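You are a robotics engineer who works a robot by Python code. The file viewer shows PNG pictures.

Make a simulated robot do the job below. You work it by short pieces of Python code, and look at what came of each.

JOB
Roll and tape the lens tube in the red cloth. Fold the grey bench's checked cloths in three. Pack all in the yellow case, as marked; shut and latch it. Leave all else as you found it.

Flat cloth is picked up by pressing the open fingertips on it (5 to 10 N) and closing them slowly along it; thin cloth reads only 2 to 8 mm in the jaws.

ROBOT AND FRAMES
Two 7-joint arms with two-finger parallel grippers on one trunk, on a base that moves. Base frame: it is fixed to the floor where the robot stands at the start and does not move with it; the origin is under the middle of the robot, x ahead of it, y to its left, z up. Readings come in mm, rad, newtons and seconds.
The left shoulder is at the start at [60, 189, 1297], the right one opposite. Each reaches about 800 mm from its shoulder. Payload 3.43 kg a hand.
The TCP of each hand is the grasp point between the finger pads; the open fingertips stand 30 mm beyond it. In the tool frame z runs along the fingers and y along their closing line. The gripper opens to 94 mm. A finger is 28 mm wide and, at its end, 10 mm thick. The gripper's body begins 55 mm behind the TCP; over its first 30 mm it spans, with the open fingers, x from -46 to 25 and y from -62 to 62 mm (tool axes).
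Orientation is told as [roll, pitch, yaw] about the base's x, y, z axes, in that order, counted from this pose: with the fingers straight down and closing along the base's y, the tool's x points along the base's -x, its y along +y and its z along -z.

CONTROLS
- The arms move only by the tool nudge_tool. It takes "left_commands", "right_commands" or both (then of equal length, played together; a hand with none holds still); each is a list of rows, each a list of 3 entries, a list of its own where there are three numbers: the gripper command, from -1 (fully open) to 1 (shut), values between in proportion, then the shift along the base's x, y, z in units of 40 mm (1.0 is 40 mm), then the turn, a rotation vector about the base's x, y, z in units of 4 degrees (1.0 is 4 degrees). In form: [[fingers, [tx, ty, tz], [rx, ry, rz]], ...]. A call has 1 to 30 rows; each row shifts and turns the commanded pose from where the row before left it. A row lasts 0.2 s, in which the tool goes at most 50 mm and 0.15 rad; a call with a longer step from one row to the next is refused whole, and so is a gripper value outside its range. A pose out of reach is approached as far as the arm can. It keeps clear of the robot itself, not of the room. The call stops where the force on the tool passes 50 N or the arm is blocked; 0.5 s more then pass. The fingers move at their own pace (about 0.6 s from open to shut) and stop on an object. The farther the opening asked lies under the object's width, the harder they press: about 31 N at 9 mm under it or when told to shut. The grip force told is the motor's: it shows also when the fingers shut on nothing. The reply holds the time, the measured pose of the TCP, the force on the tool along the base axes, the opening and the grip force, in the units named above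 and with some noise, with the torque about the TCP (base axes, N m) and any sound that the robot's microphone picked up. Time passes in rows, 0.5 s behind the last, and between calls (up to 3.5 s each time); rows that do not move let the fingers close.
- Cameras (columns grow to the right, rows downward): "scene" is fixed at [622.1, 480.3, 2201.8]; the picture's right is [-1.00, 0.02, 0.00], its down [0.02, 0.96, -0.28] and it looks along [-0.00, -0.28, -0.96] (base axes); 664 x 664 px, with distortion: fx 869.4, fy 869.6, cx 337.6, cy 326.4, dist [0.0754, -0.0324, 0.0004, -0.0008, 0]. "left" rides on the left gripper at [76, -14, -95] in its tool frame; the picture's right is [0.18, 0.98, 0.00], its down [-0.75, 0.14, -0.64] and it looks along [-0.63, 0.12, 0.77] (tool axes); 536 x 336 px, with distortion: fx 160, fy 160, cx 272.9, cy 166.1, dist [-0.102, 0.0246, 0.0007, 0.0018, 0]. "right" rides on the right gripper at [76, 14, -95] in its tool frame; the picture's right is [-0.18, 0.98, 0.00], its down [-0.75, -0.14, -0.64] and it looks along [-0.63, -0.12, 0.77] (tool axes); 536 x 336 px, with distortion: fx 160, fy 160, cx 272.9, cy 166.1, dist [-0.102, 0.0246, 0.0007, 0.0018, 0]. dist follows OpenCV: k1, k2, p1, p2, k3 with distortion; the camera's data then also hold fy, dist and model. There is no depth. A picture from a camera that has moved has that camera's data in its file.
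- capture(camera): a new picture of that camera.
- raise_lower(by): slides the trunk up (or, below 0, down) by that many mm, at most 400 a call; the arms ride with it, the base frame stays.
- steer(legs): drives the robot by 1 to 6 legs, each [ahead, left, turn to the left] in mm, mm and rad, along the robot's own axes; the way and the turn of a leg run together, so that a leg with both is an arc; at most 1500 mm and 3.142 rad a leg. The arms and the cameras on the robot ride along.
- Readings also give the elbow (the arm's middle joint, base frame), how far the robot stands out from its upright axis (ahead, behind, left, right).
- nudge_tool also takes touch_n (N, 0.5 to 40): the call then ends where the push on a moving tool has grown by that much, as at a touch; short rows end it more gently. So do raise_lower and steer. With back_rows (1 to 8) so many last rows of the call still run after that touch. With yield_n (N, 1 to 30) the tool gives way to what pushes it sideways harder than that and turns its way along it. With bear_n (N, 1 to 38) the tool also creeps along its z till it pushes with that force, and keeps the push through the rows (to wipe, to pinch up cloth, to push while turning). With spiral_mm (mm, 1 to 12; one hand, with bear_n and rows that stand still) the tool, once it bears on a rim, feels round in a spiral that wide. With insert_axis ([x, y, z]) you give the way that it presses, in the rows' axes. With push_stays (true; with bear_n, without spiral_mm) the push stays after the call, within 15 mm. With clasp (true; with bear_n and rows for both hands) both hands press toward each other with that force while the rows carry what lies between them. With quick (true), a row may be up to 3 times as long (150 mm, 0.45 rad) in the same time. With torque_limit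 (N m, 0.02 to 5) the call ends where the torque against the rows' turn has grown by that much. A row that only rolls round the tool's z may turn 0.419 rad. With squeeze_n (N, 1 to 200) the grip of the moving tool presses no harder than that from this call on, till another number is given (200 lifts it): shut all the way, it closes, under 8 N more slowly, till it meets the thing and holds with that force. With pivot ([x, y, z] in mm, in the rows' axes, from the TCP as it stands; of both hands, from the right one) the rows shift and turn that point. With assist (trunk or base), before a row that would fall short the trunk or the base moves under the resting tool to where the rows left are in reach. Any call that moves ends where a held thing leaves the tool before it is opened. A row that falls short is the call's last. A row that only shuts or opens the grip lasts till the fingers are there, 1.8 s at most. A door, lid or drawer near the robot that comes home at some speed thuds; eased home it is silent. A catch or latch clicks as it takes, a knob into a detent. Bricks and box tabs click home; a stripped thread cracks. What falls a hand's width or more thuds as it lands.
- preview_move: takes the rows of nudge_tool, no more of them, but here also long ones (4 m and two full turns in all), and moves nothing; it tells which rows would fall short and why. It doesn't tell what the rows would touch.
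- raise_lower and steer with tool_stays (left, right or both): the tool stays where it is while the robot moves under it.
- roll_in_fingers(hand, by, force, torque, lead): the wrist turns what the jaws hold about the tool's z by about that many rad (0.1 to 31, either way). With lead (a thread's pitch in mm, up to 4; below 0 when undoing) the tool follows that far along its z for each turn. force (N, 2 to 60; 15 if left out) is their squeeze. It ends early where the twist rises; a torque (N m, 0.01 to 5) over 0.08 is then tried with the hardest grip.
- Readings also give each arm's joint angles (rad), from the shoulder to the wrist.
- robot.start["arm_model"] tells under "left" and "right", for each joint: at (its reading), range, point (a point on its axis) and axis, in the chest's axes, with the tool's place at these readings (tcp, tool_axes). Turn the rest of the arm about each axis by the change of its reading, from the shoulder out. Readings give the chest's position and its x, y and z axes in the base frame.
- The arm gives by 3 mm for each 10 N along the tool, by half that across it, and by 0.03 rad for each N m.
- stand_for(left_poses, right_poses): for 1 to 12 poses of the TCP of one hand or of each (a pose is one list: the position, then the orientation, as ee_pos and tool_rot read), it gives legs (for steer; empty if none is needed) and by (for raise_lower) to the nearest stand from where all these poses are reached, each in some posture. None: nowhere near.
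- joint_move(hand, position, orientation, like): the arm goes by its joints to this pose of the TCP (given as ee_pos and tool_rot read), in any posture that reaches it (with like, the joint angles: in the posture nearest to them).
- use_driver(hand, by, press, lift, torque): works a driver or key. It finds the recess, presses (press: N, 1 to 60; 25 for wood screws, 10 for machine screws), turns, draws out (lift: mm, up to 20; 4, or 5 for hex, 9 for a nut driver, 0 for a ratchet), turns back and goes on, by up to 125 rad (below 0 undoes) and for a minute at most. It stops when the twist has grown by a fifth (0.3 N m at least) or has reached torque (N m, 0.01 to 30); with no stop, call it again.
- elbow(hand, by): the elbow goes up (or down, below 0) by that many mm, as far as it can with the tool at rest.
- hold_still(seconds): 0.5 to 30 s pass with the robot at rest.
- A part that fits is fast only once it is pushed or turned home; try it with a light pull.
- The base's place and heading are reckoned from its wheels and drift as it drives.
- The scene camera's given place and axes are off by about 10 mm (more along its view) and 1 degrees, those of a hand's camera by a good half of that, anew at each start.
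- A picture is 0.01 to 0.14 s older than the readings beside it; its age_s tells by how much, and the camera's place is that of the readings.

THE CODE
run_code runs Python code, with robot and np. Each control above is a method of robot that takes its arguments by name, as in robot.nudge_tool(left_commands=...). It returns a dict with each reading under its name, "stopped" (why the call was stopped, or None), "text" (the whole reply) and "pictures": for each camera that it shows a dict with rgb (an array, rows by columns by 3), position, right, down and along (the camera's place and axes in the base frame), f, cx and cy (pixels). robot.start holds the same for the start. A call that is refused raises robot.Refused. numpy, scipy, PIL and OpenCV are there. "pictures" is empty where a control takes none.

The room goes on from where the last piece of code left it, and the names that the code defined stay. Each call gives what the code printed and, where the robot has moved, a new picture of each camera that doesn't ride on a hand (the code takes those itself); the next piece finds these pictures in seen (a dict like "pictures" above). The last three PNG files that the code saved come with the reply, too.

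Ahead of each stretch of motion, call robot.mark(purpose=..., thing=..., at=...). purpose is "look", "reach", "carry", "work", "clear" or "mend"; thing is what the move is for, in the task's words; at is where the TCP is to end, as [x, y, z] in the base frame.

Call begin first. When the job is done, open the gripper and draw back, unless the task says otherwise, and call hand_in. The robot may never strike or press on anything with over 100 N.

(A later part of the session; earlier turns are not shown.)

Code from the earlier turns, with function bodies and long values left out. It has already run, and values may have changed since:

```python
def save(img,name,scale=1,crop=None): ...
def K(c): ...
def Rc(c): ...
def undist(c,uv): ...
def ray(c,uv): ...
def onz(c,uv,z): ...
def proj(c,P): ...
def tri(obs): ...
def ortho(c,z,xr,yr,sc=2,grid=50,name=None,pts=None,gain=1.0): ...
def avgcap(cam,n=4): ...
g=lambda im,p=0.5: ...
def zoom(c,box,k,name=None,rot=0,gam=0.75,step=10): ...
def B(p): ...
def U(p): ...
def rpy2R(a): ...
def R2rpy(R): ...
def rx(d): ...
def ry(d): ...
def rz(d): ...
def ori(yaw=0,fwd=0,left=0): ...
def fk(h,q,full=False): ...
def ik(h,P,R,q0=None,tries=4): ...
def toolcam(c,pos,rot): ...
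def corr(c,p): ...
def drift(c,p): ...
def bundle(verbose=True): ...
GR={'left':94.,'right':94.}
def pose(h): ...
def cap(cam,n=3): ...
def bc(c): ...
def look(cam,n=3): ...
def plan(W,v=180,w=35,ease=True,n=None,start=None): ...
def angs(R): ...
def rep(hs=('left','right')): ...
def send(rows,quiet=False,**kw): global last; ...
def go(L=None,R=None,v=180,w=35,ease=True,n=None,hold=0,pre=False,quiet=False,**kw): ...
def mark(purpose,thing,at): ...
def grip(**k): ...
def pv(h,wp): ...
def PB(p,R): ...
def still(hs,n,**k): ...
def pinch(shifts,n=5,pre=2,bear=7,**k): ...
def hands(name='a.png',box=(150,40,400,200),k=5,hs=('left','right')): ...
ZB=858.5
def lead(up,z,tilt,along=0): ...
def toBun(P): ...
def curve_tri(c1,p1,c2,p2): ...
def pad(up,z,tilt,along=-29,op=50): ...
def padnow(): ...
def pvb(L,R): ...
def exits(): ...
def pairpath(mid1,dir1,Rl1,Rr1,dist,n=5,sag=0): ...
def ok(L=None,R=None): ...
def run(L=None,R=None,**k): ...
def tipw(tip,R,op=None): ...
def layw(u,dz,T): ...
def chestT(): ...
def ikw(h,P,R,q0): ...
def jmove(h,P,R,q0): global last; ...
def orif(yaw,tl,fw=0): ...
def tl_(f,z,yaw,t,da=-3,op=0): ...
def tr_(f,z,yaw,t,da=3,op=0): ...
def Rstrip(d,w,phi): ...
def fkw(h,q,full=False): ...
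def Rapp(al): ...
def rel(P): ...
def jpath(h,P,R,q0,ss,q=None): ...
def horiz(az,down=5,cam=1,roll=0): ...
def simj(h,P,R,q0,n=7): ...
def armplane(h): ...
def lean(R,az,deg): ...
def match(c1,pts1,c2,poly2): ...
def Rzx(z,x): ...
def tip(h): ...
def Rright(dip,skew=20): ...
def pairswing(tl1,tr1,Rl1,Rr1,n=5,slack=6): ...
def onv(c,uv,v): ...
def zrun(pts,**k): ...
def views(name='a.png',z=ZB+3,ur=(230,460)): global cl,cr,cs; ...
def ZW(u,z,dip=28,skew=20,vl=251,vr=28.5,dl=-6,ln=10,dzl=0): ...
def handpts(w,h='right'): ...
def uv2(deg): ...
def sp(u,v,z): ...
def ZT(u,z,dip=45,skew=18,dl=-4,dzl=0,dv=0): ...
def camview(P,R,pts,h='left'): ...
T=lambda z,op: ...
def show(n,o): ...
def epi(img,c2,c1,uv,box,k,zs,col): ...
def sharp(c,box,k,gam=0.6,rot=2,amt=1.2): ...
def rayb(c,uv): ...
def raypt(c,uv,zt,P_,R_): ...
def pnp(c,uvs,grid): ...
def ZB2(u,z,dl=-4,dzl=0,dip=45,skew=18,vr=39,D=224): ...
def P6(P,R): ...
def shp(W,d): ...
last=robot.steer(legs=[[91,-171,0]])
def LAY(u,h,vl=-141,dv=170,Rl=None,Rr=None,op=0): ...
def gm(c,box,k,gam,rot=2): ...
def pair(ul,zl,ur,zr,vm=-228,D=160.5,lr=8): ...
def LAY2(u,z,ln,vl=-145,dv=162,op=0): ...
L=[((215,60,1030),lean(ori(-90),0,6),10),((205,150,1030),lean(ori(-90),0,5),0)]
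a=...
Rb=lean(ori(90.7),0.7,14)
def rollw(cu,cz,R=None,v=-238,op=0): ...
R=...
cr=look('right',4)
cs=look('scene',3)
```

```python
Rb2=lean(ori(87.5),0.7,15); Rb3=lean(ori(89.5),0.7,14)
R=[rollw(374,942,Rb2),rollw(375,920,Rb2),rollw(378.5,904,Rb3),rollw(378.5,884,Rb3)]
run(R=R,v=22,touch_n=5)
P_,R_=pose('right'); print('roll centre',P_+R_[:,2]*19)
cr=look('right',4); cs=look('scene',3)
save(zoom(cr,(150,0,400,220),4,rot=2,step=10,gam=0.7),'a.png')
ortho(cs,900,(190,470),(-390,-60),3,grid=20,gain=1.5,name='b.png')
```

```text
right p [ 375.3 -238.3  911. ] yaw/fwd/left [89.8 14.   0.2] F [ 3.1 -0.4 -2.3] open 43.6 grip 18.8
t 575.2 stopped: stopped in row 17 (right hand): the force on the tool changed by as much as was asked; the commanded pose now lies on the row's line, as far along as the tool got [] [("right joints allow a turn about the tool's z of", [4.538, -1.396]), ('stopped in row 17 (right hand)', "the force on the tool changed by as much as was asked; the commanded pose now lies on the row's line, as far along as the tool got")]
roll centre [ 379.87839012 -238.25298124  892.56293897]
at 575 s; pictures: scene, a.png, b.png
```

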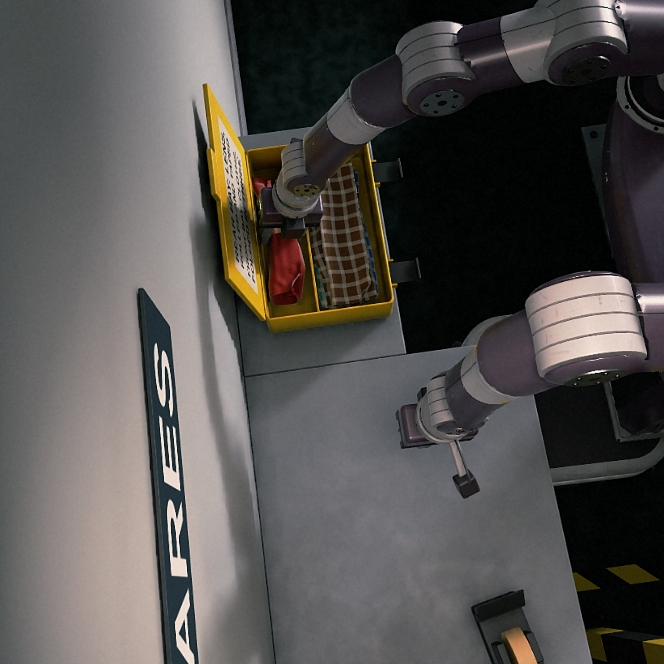

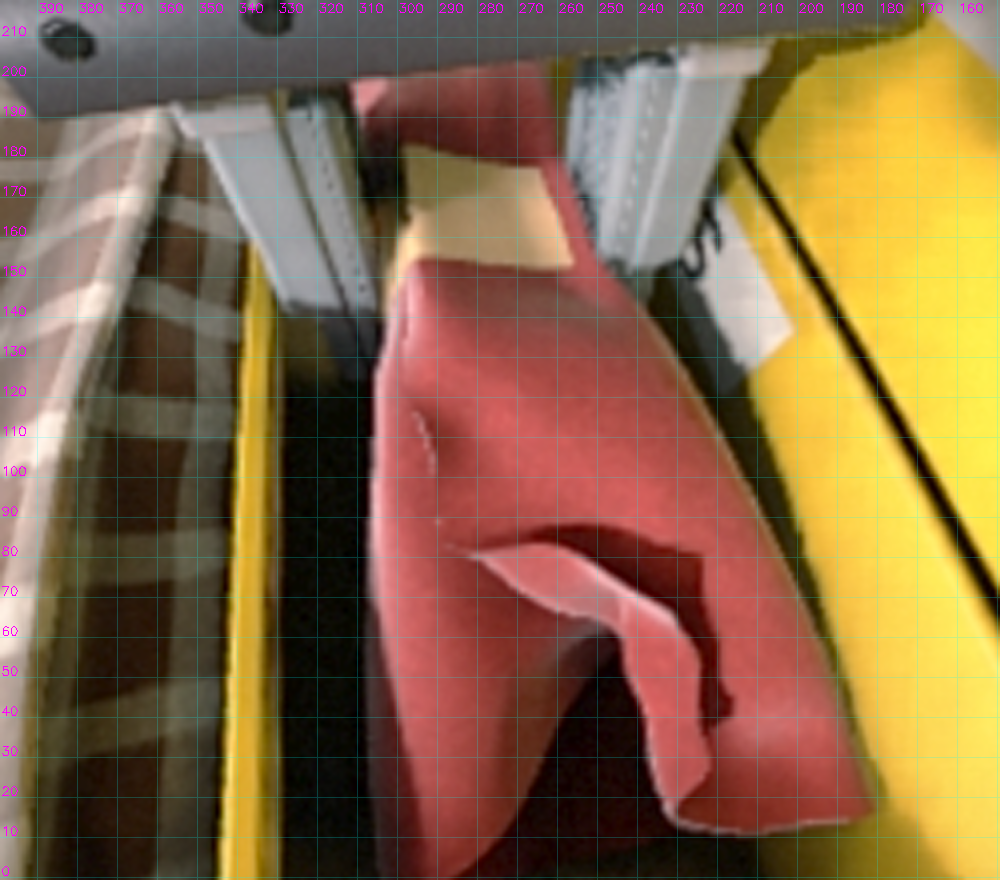

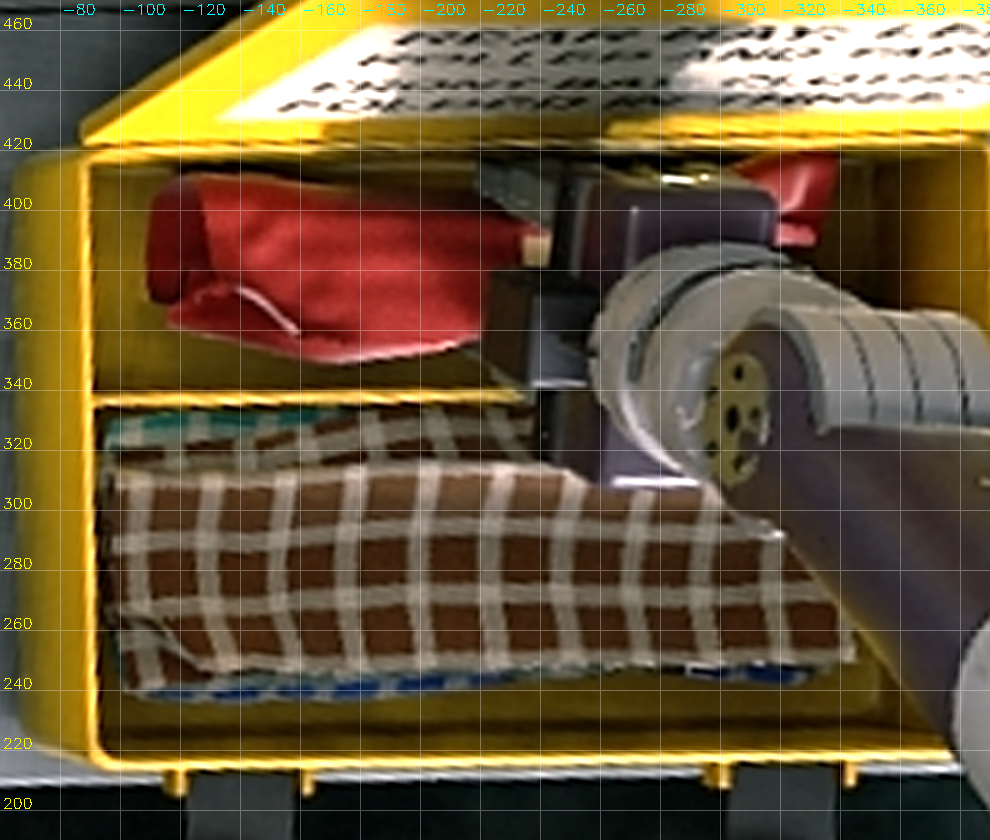

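```python
P_,R_=pose('right')
mark('clear','lens tube rolled in the red cloth',P_+[-15,0,85])
go(R=[(P_+[1.2,0,-2],R_,0)],n=1,ease=False,quiet=True); GR['right']=43.6
rep(['right'])
P_,R_=pose('right')
go(R=[(P_+[2.2,0,0.5],R_,50.5)],n=2,ease=False,hold=2)
cr=look('right',4)
save(zoom(cr,(150,0,400,220),4,rot=2,step=10,gam=0.7),'a.png')
```

```text
right p [ 375.6 -238.3  910.2] yaw/fwd/left [89.8 13.9  0.2] F [ 0.8 -0.8  1.2] open 43.6 grip 18.4
t 575.6 stopped: None [] [("right joints allow a turn about the tool's z of", [4.538, -1.396])]
right p [ 376.5 -238.   910.9] yaw/fwd/left [89.9 13.7  0.3] F [-1.5 -0.6  3.5] open 46.4 grip 0.0
t 576.7 stopped: None [] [('left_mean force', [0.92, 0.99, 0.71]), ('right_mean force', [-1.54, -0.6, 3.67]), ("right joints allow a turn about the tool's z of", [4.538, -1.396])]
at 577 s; pictures: scene, a.png
```

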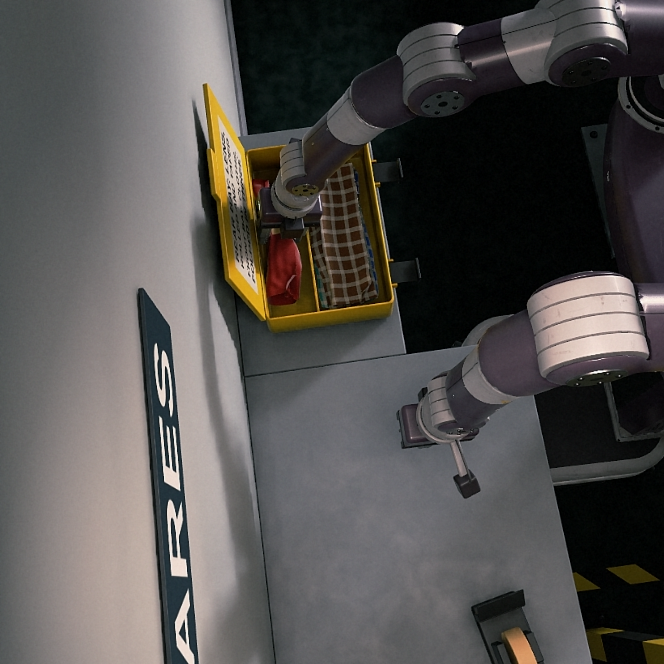

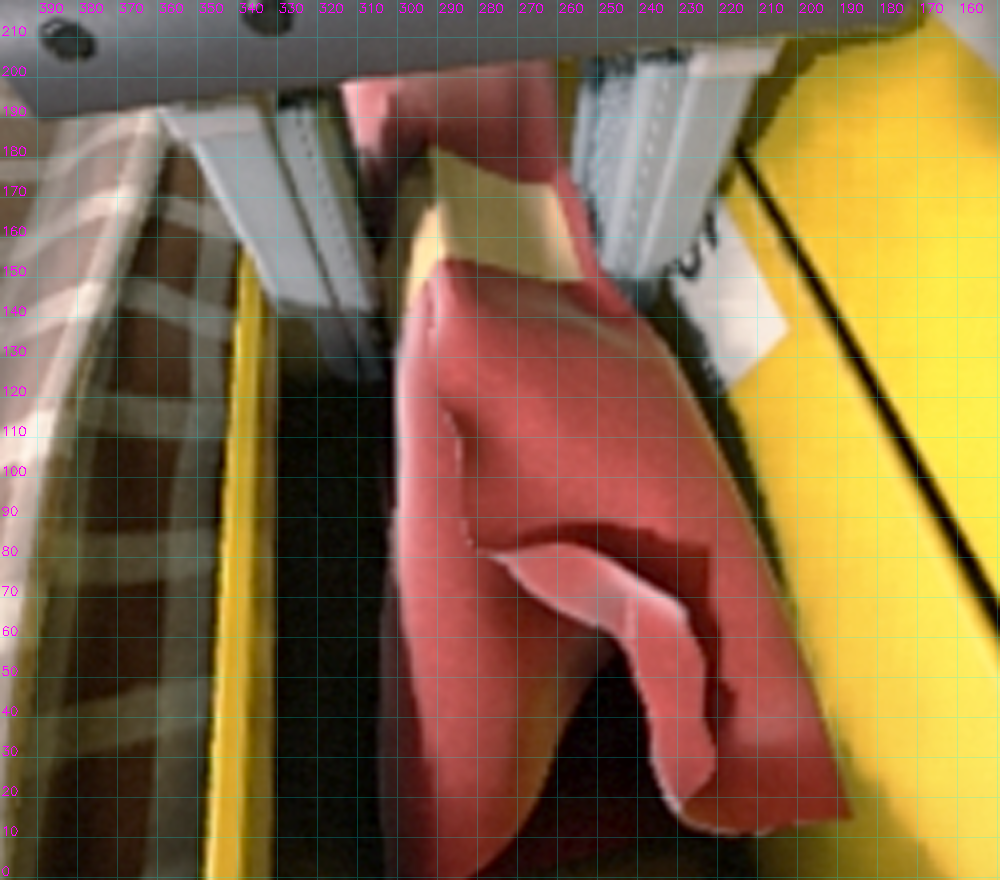

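```python
P_,R_=pose('right')
R=[(P_-R_[:,2]*14+[-1,0,0],R_,GR['right']),(P_-R_[:,2]*45+[-1,0,0],R_,56),(np.array([335,-240,1030.]),R_,56)]
run(R=R,v=[20,45,100],squeeze_n=200)
cr=look('right',5); cl=look('left',5); cs=look('scene',5)
save(zoom(cr,(130,0,400,220),4,rot=2,step=10,gam=0.8),'a.png')
save(zoom(cs,(180,60,440,350),4,step=20,gam=0.8),'b.png')
save(zoom(cl,(200,0,536,336),3,rot=2,step=20,gam=0.9),'c.png')
```

```text
right p [ 335.4 -240.4 1028.6] yaw/fwd/left [89.7 14.1  0. ] F [0.4 0.2 0. ] open 56.3 grip 0.2
t 580.0 stopped: None [] [("right joints allow a turn about the tool's z of", [4.538, -1.222])]
at 580 s; pictures: scene, a.png, b.png, c.png
```

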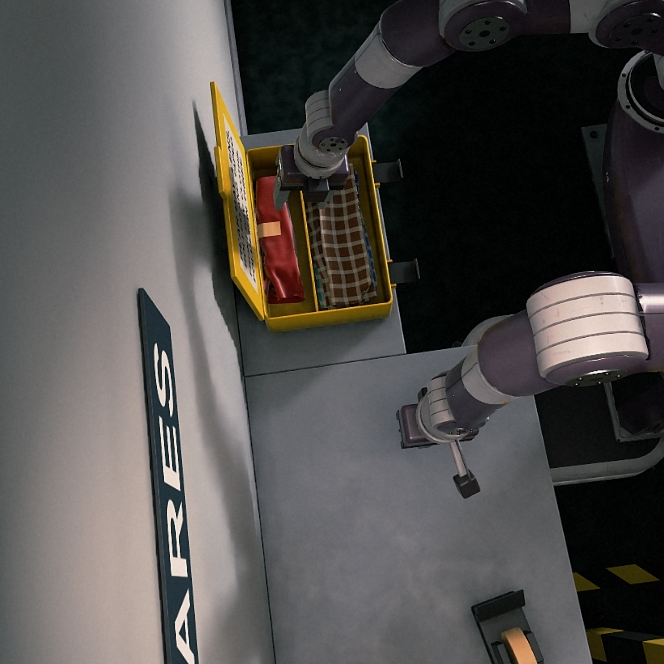

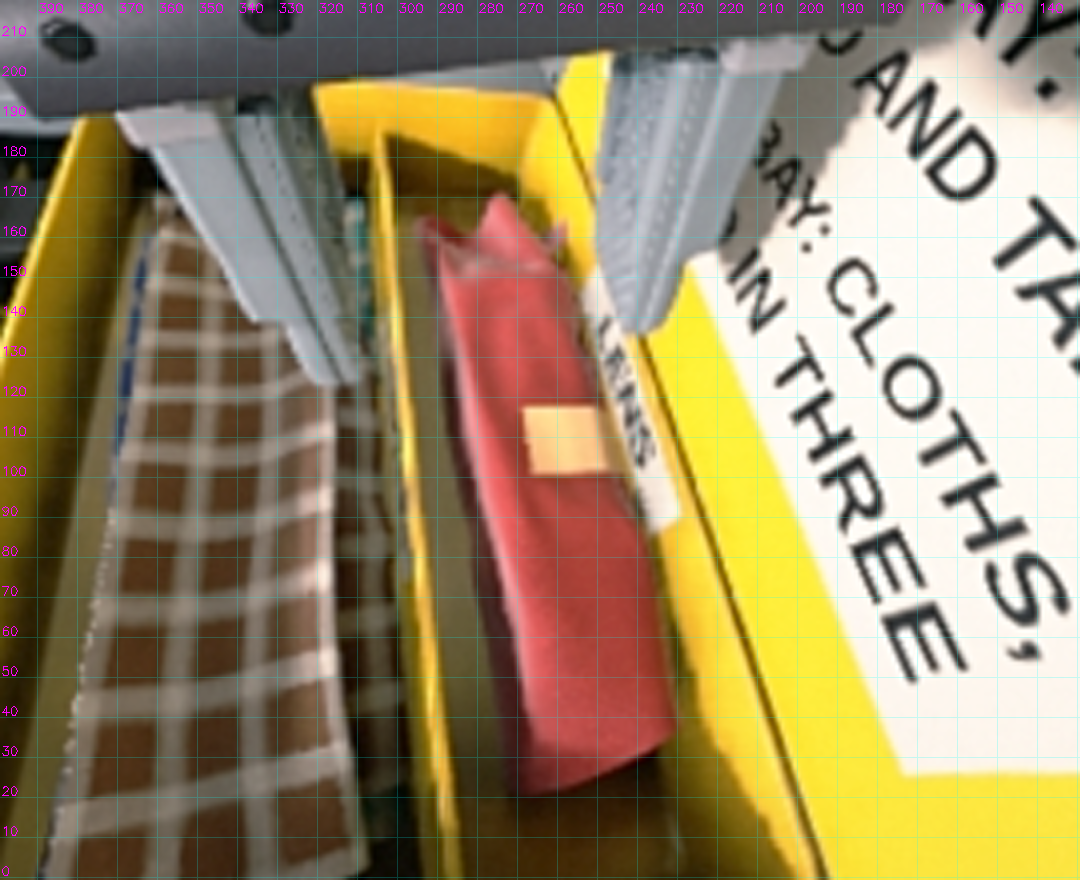

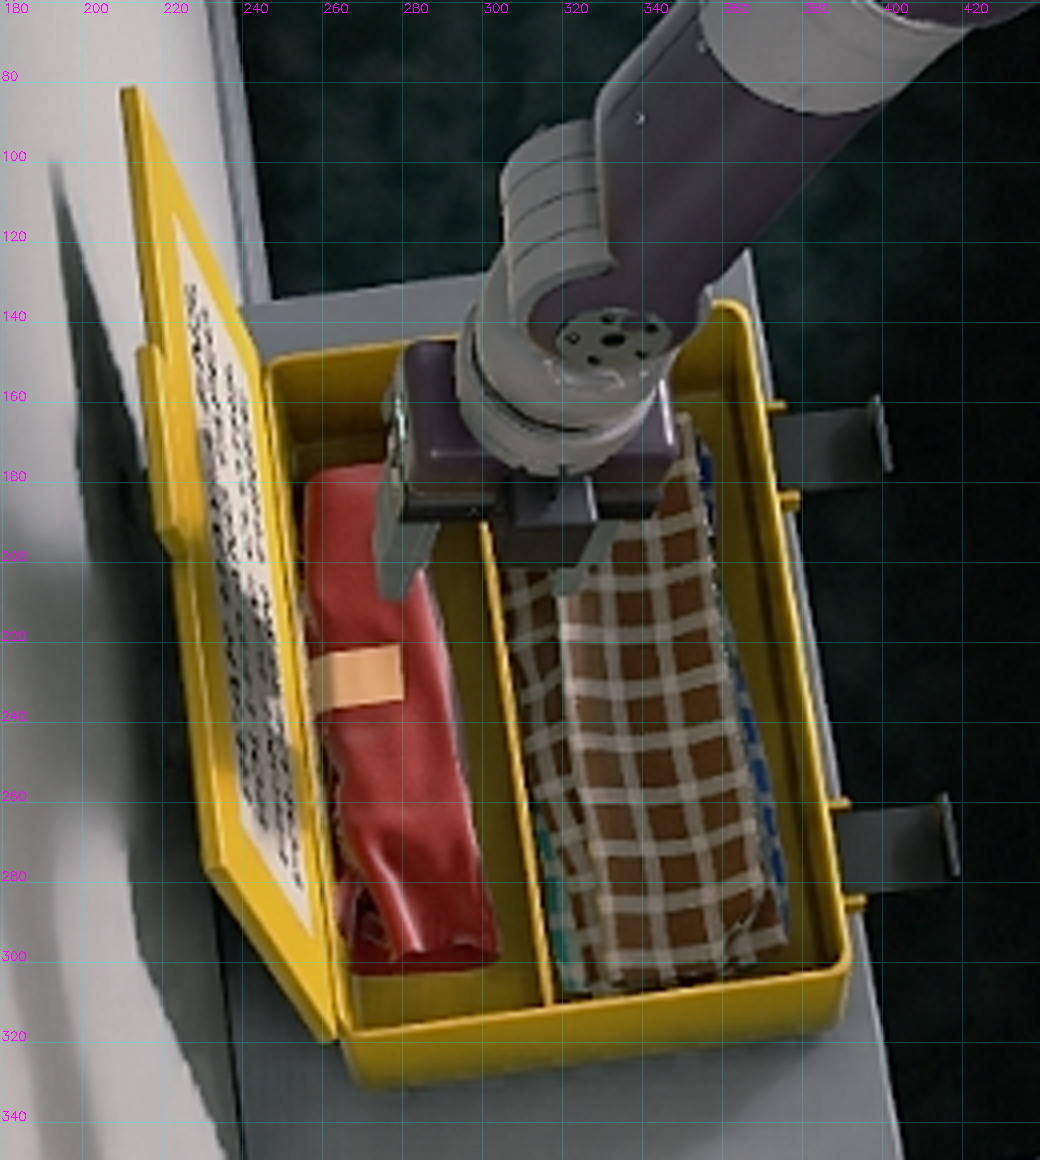

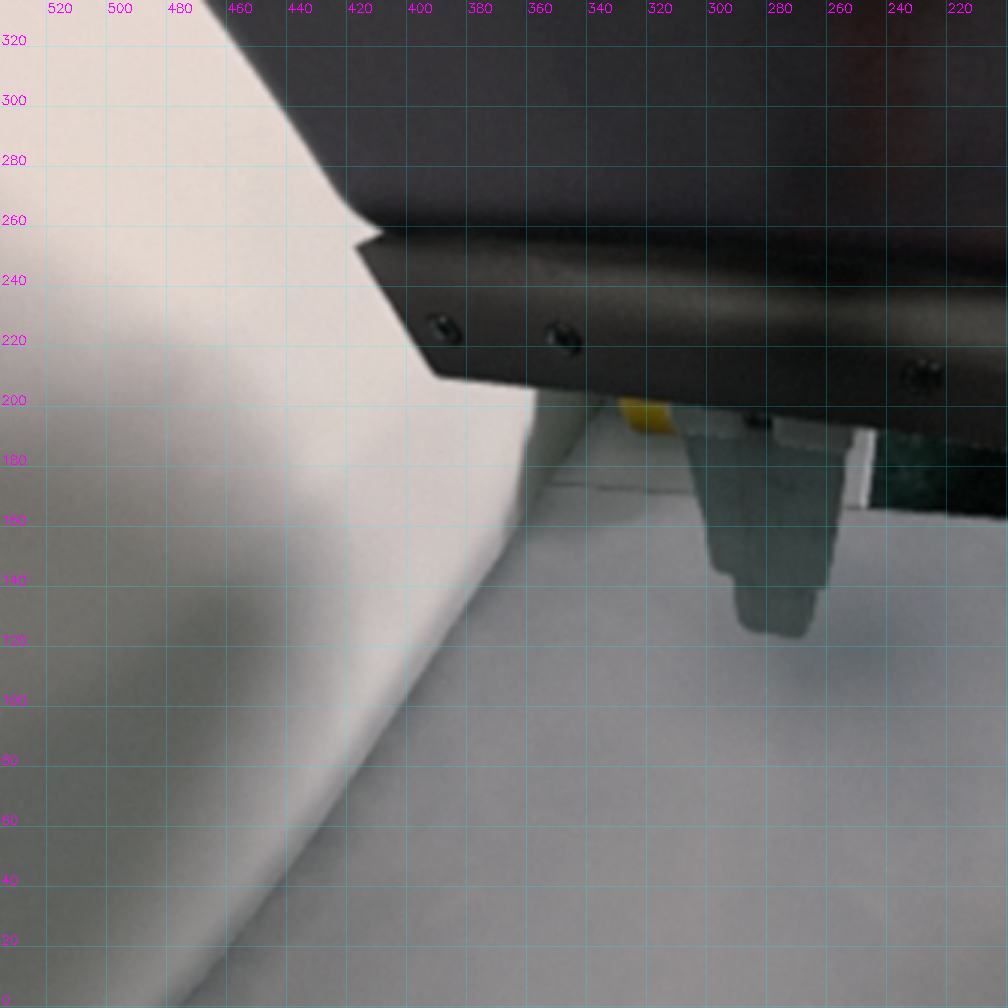

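```python
cs_a=cs; cs=look('scene',6); cr=look('right',5)
save(np.hstack([zoom(cs_a,(195,70,285,340),4,step=10,gam=0.8),zoom(cs,(195,70,285,340),4,step=10,gam=0.8)]),'a.png')
save(zoom(cr,(0,0,536,336),3,rot=2,step=20,gam=1.0),'b.png')
ortho(cs,930,(150,470),(-400,-40),2.8,grid=20,gain=1.5,name='c.png')
```

```text
at 580 s; pictures: a.png, b.png, c.png
```

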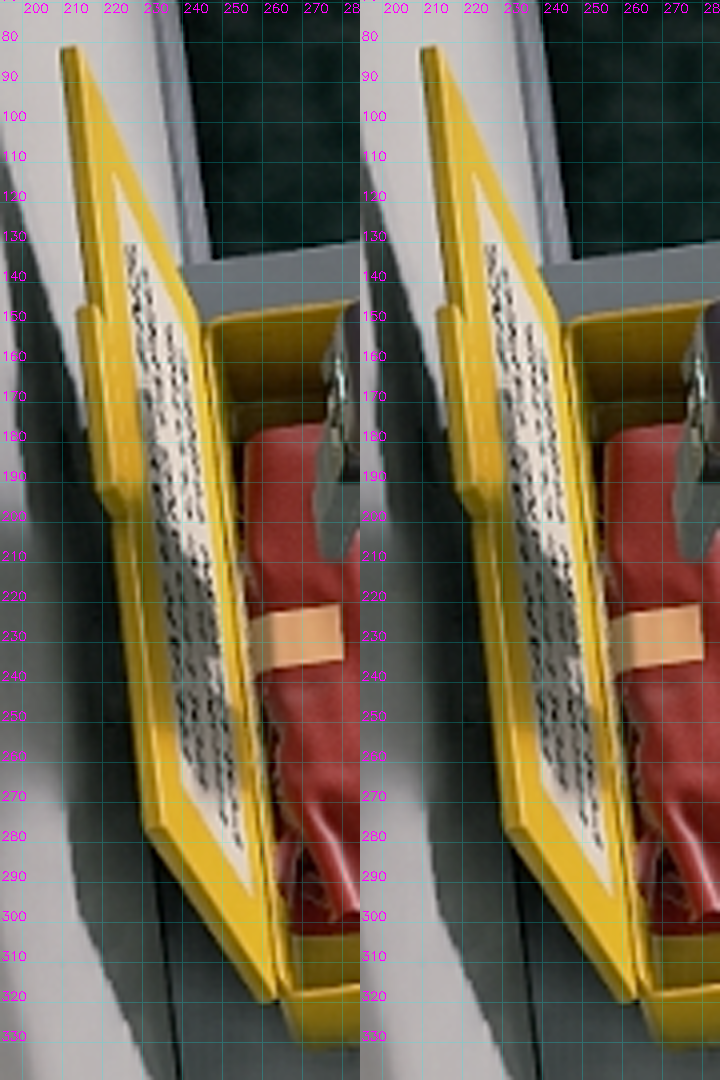

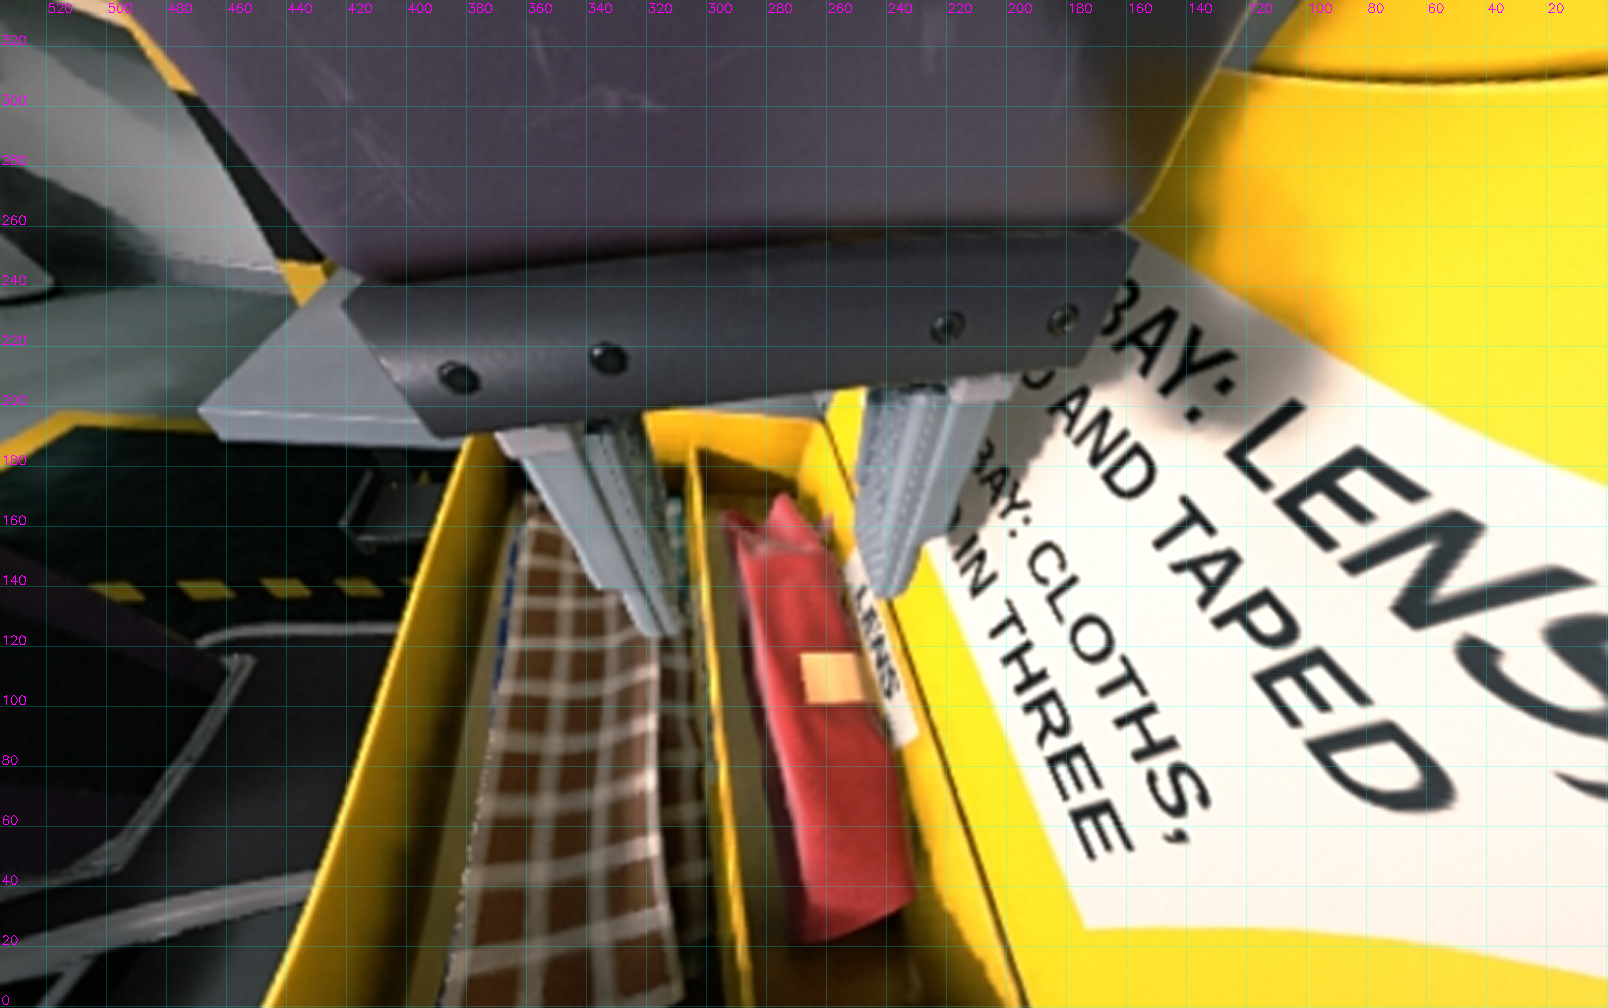

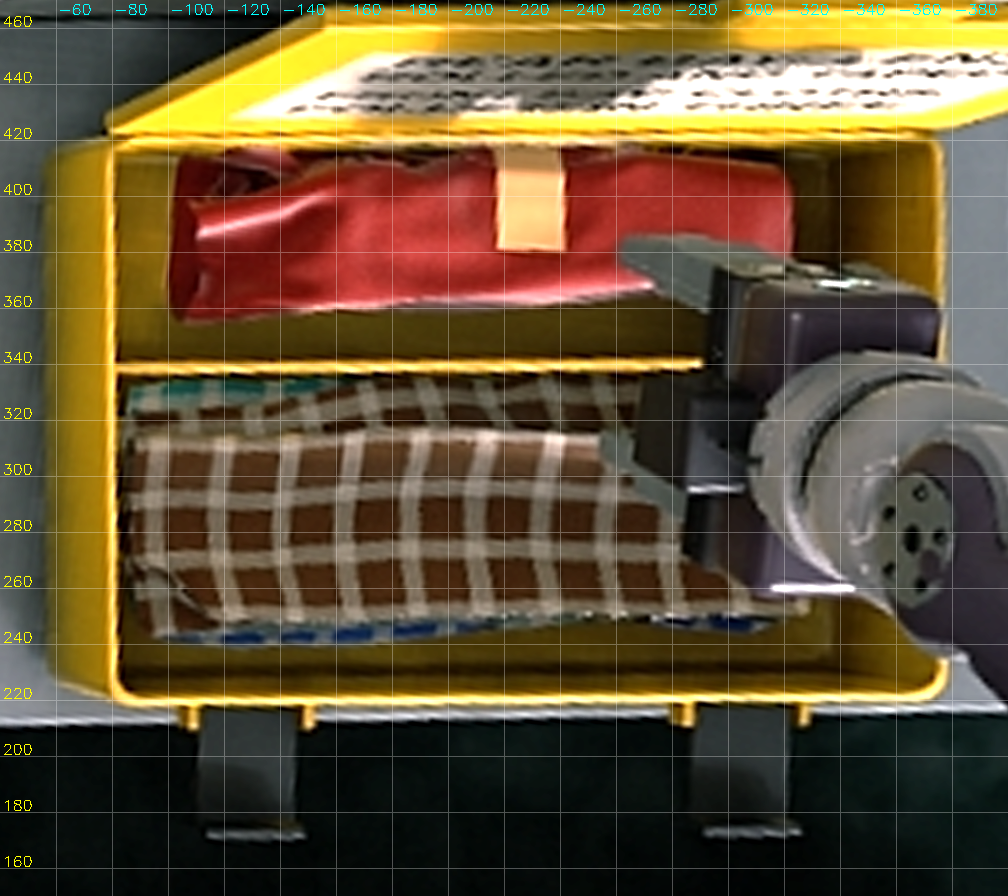

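```python
save(np.hstack([zoom(cs,(205,135,245,210),12,step=5,gam=0.9),zoom(cs,(220,262,275,337),12,step=5,gam=0.9)]),'a.png')
print('L top in',onv(cs,(233.5,276),-77).round(1),'out',onv(cs,(229.8,276.3),-77).round(1),'bottom in',onv(cs,(263,319.5),-77).round(1),'out',onv(cs,(259.5,320),-77).round(1))
print('R top in',onv(cs,(213.5,81),-377).round(1),'out',onv(cs,(209.5,81.5),-377).round(1))
print('wall/bench junction',[onz(cs,uv,ZB).round(1) for uv in [(239,315),(240,340),(246,400),(255,500)]])
for uv in [(217.5,145.5),(214,146),(222,190),(218.7,191),(226,198),(221,154)]: print(uv,[onz(cs,uv,z).round().tolist() for z in (1135,1150,1160)])
# right camera: lid plane from label features seen in two views
print('label corner',onv(cr,(174,26),-342).round(1))
print('top edge pts',[onv(cr,uv,v).round(1) for uv,v in [((60,308),-230),((60,308),-260)]])
print('cam',cr['position'])
```

```text
L top in [ 443.3  -77.  1137.1] out [ 448.2  -77.  1137.6] bottom in [423.6 -77.  934. ] out [429.1 -77.  933.7]
R top in [ 444.  -377.  1133.6] out [ 449.7 -377.  1133.5]
wall/bench junction [array([ 466.9, -114.3,  858.5]), array([469.3, -71.3, 858.5]), array([469.1,  29.6, 858.5]), array([470. , 188.2, 858.5])]
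(217.5, 145.5) [[447.0, -274.0, 1135.0], [446.0, -265.0, 1150.0], [445.0, -260.0, 1160.0]]
(214, 146) [[452.0, -274.0, 1135.0], [451.0, -265.0, 1150.0], [450.0, -259.0, 1160.0]]
(222, 190) [[447.0, -205.0, 1135.0], [446.0, -198.0, 1150.0], [445.0, -193.0, 1160.0]]
(218.7, 191) [[452.0, -204.0, 1135.0], [451.0, -197.0, 1150.0], [450.0, -192.0, 1160.0]]
(226, 198) [[443.0, -192.0, 1135.0], [442.0, -185.0, 1150.0], [441.0, -180.0, 1160.0]]
(221, 154) [[444.0, -260.0, 1135.0], [442.0, -252.0, 1150.0], [441.0, -246.0, 1160.0]]
label corner [ 419.2 -342.   978.6]
top edge pts [array([ 432.4, -230. , 1137.8]), array([ 386.5, -260. , 1130.2])]
cam [ 303.61480597 -314.21994936 1116.48611333]
at 580 s; pictures: a.png
```

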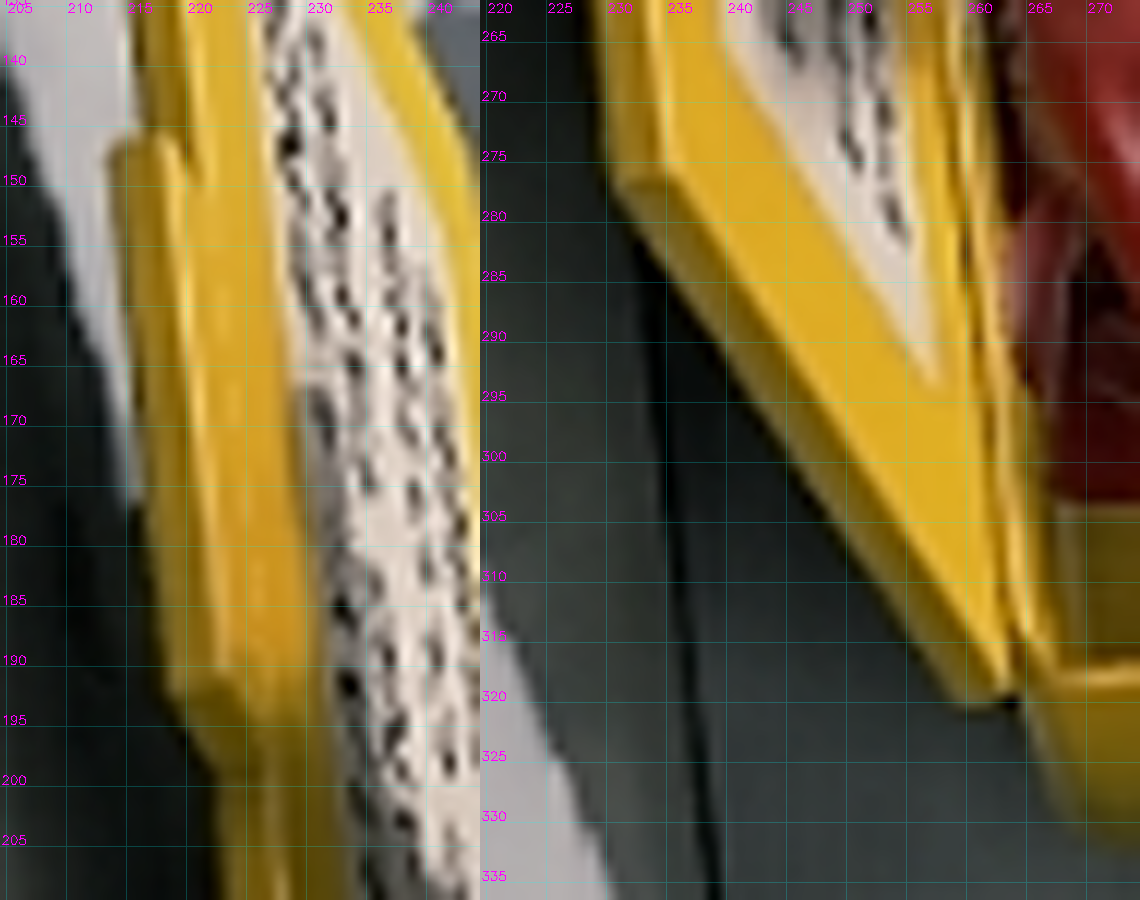

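```python
print('brown ridge'); match(cr,[(316,20),(318,60),(318,100),(320,118)],cs,[(315,165),(318,200),(321,230),(325,260),(328,285),(331,303)])
print('red top'); match(cr,[(277,170),(297,165)],cs,[(268,290),(275,280),(280,297),(292,297),(303,297),(300,280)])
print('tape',tri([(cr,(268.5,117.5)),(cs,(280,234))]),tri([(cr,(267,101)),(cs,(279,221))]))
print('rim corner',tri([(cr,(262.5,197.5)),(cs,(265,317))]))
# lid plane in the right frame: label text features from this view and the earlier one are not comparable (lid moved), so use scene for v
for uv in [(174,26)]: print([onv(cr,uv,v).round(1).tolist() for v in (-342,-345)], tri([(cr,uv),(cs,(247.5,157))]))
print(onv(cr,(60,308),-227).round(1),onv(cr,(120,312),-195).round(1),onv(cr,(0,311),-260).round(1))
save(zoom(cr,(0,250,160,336),8,rot=2,step=10,gam=1.3),'a.png')
```

```text
brown ridge
(316, 20) [316. 175.] (array([ 311.7, -325.1,  909.8]), [0.0, 0.0])
(318, 60) [319. 214.] (array([ 313.1, -281.7,  845.7]), [0.0, 0.0])
(318, 100) [322. 240.] (array([ 314.2, -227.9,  858.9]), [0.0, 0.0])
(320, 118) [328. 284.] (array([ 313.5, -170.3,  798.3]), [0.0, 0.0])
red top
(277, 170) [284. 297.] (array([ 388.1, -119.8,  904.6]), [0.1, 0.1])
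(297, 165) [303. 297.] (array([ 355.4, -120.5,  889.3]), [2.7, 2.7])
tape (array([ 381.9, -226.4,  910.2]), [0.7, 0.7]) (array([ 380.4, -249.9,  908.5]), [1.5, 1.5])
rim corner (array([418.1, -78.2, 939.5]), [1.7, 1.7])
[[419.2, -342.0, 978.6], [431.6, -345.0, 963.7]] (array([ 418.6, -339.6,  976.5]), [3.1, 3.1])
[ 437.  -227.  1138.6] [ 432.8 -195.  1137.8] [ 408.7 -260.  1133.9]
at 580 s; pictures: a.png
```

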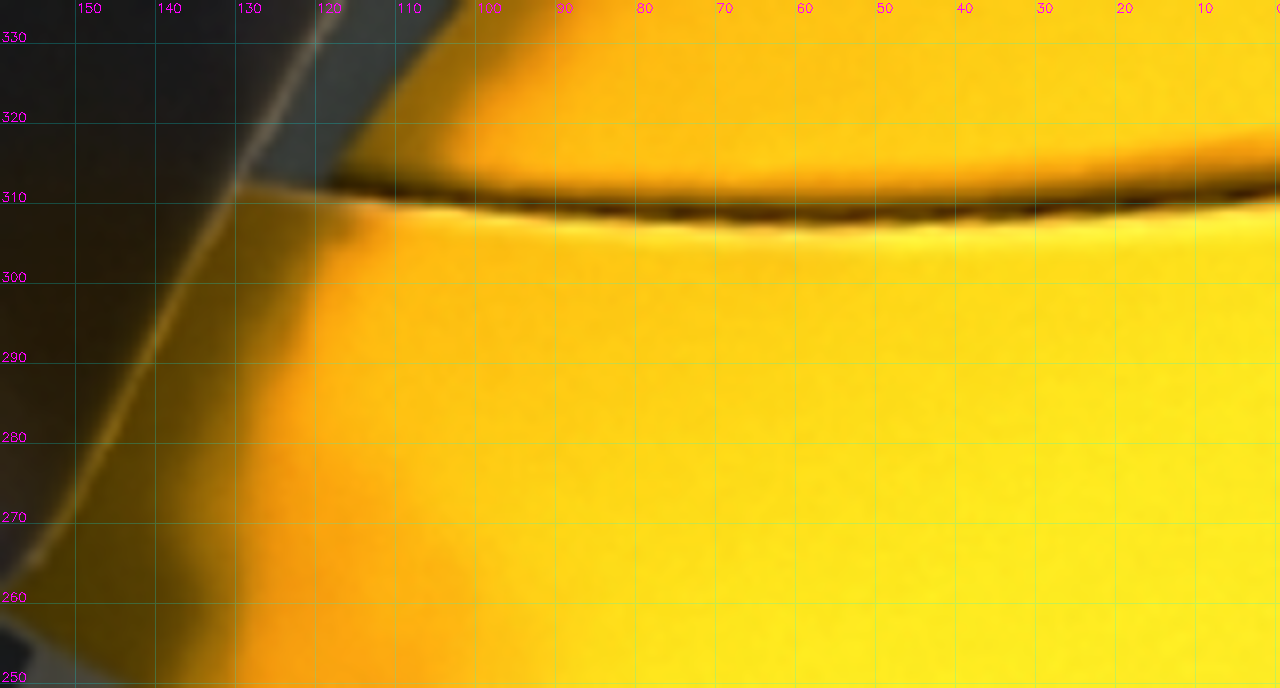

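```python
cr_lid=cr
def RL(ln): return lean(ori(90.7),0.7,ln)
R=[tipw((356,-235,1090),RL(22),40),tipw((392,-229,1180),RL(29),26),tipw((428,-227,1179),RL(30),22)]
mark('reach','lid of the yellow case',tipw((447,-227,1145),RL(30))[0])
run(R=R,v=[150,140,80])
print(last['right_joint angles'])
cr=look('right',5); cs=look('scene',3)
save(zoom(cr,(150,0,400,220),4,rot=2,step=10,gam=1.0),'a.png')
save(zoom(cs,(190,90,300,220),7,step=10,gam=0.8),'b.png')
```

```text
right p [ 413.6 -226.9 1205.2] yaw/fwd/left [90.6 29.7  0.4] F [0.4 0.1 0.4] open 22.3 grip 0.1
t 582.7 stopped: None [] [("right joints allow a turn about the tool's z of", [4.538, -1.396])]
[-0.003, 0.597, 0.286, 1.354, 0.031, 0.384, -1.616]
at 583 s; pictures: scene, a.png, b.png
```

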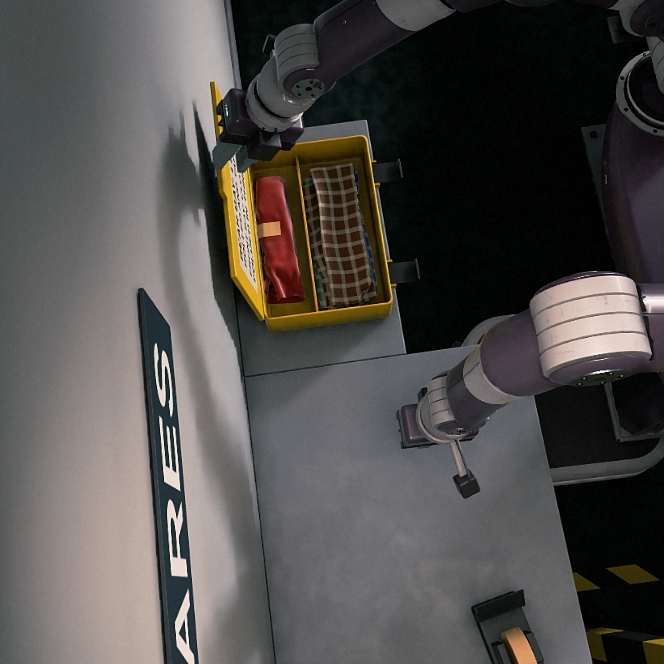

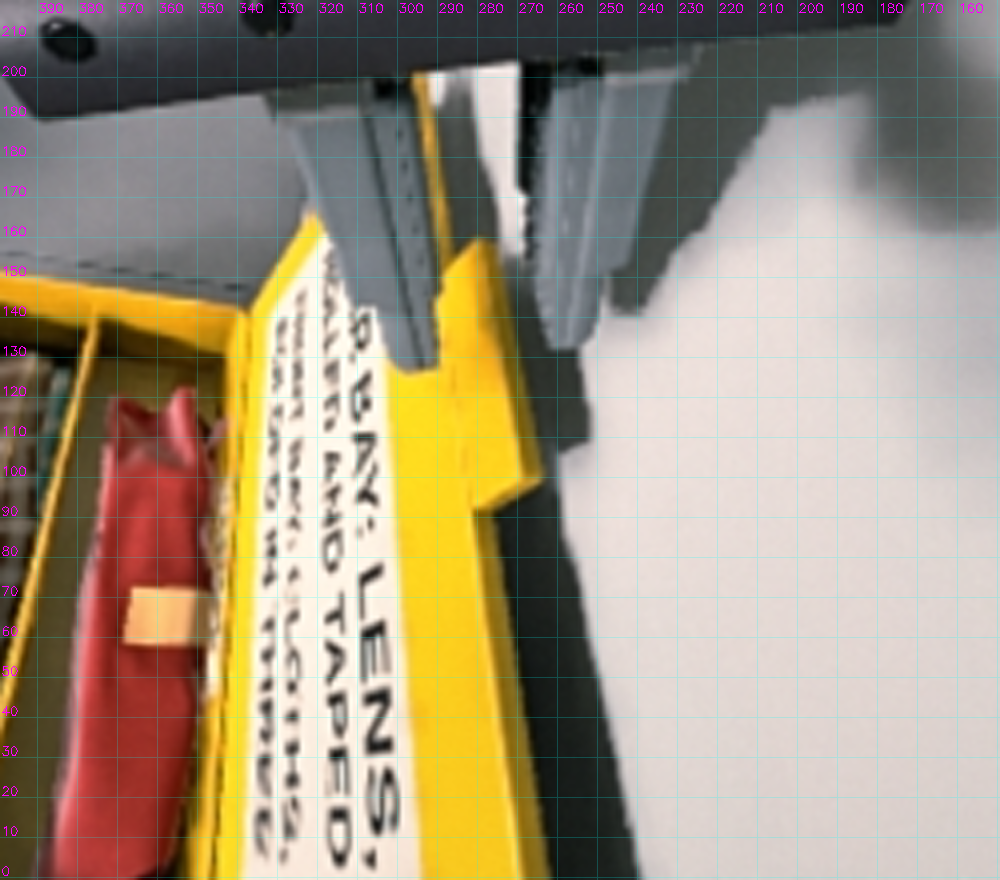

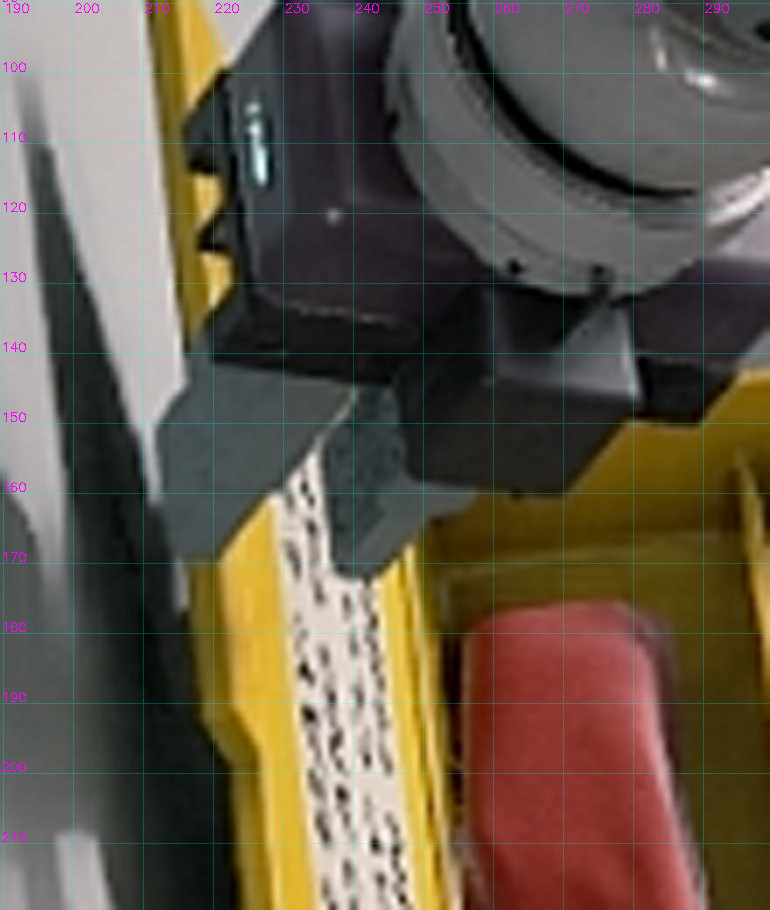

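```python
P_,R_=pose('right')
X,e=tri([(cr_lid,(117.5,312)),(cr,(289,150))]); print('base left',X,e)
B_r=onz(cr,(281,92),X[2]); print('base right',B_r.round(1))
for uv,v in [((268.5,98),B_r[1]),((264,101),B_r[1]),((280,159),X[1]),((276.5,158),X[1])]:
    Q=onv(cr,uv,v); print(uv,Q.round(1),((Q-P_)@R_).round(1))
for z in (1155,1160,1165):
    print(z,[onz(cr,uv,z).round(1).tolist() for uv in [(268.5,98),(264,101),(280,159),(276.5,158)]])
print('hinge',onz(cr,(343.5,90),932).round(1),onz(cr,(347,20),932).round(1))
save(zoom(cr,(245,80,305,170),11,rot=2,step=5,gam=1.3),'a.png')
```

```text
base left [ 442.4 -188.3 1139.5] [0.2, 0.2]
base right [ 442.8 -258.  1139.5]
(268.5, 98) [ 446.8 -258.  1156.7] [31.5 -4.6 58.4]
(264, 101) [ 446.9 -258.  1164.4] [31.5 -8.5 51.7]
(280, 159) [ 444.9 -188.3 1158.9] [-38.2  -4.5  56. ]
(276.5, 158) [ 449.9 -188.3 1158.4] [-38.2  -8.6  58.8]
1155 [[448.0, -257.5, 1155.0], [453.8, -254.6, 1155.0], [447.5, -184.7, 1155.0], [452.4, -185.1, 1155.0]]
1160 [[444.6, -259.2, 1160.0], [450.1, -256.4, 1160.0], [444.1, -189.4, 1160.0], [448.7, -189.7, 1160.0]]
1165 [[441.1, -260.9, 1165.0], [446.5, -258.2, 1165.0], [440.7, -194.0, 1165.0], [445.1, -194.3, 1165.0]]
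hinge [ 419.9 -199.   932. ] [ 422.2 -311.   932. ]
at 583 s; pictures: a.png
```

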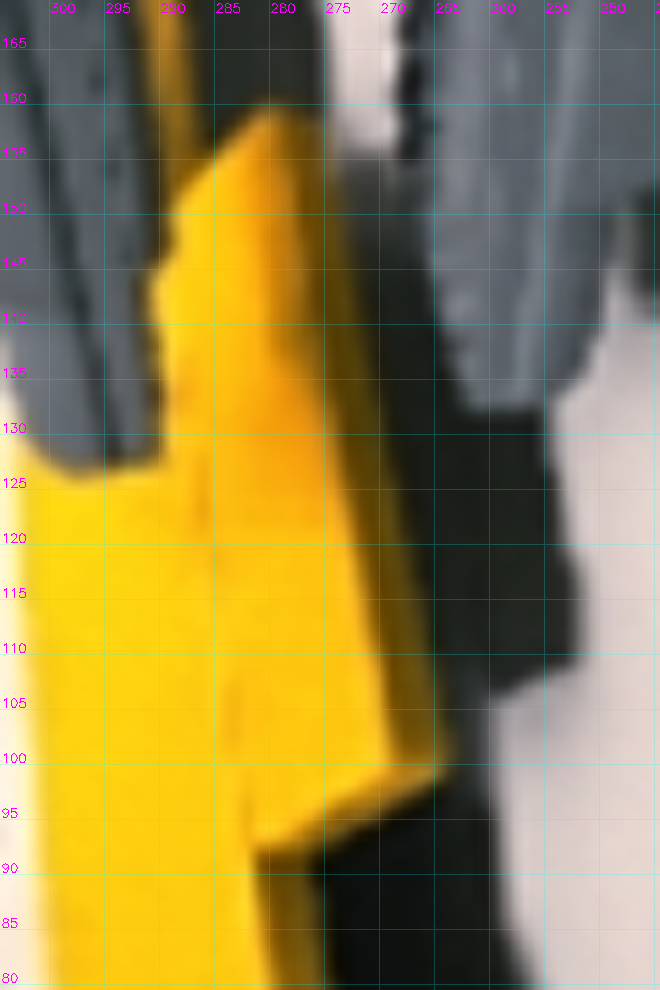

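```python
Hh=np.array([422.,932.])
def lidw(al,phi,d,y,op,v=-224):
    a=np.radians(al); T=Hh+228*np.array([-np.cos(a),np.sin(a)])+3*np.array([np.sin(a),np.cos(a)])
    R=RL(phi); return (np.array([T[0],v,T[1]])-R@[0,y,30-d],R,op)
arc=[lidw(89,30,13,-7,22),lidw(79,31,15,-4,17),lidw(66,34,16,0,14),lidw(53,41,16,2,14),lidw(40,50,16,3,14),lidw(28,59,16,3,14),lidw(17,67,15,3,14),lidw(8,73,15,3,14),lidw(3,76,15,3,14),lidw(0,78,15,1,14)]
w0=lidw(95.8,30,10.5,-5.8,22); print(w0[0],P_+R_@[-2,0,38])
print(ok(None,[w0]+arc)); print([handpts(w) for w in arc[-1:]],arc[-1][0])
if ok(None,[w0]+arc):
    run(R=[w0],v=30,touch_n=4)
    cr=look('right',3)
    save(zoom(cr,(200,60,360,200),6,rot=2,step=10,gam=1.1),'a.png')
```

```text
[ 433.25363305 -224.18048111 1172.5171281 ] [ 432.42676826 -224.68624799 1172.18924029]
True
[(array([ 112., -179.,  890.]), array([  85., -301.,  945.]))] [ 179.53677716 -224.17671039  939.09682296]
right p [ 433.5 -224.4 1172.7] yaw/fwd/left [90.7 30.1  0.4] F [0.6 0.  0.6] open 22.3 grip 0.1
t 584.9 stopped: None [] [("right joints allow a turn about the tool's z of", [4.538, -1.396])]
at 585 s; pictures: scene, a.png
```

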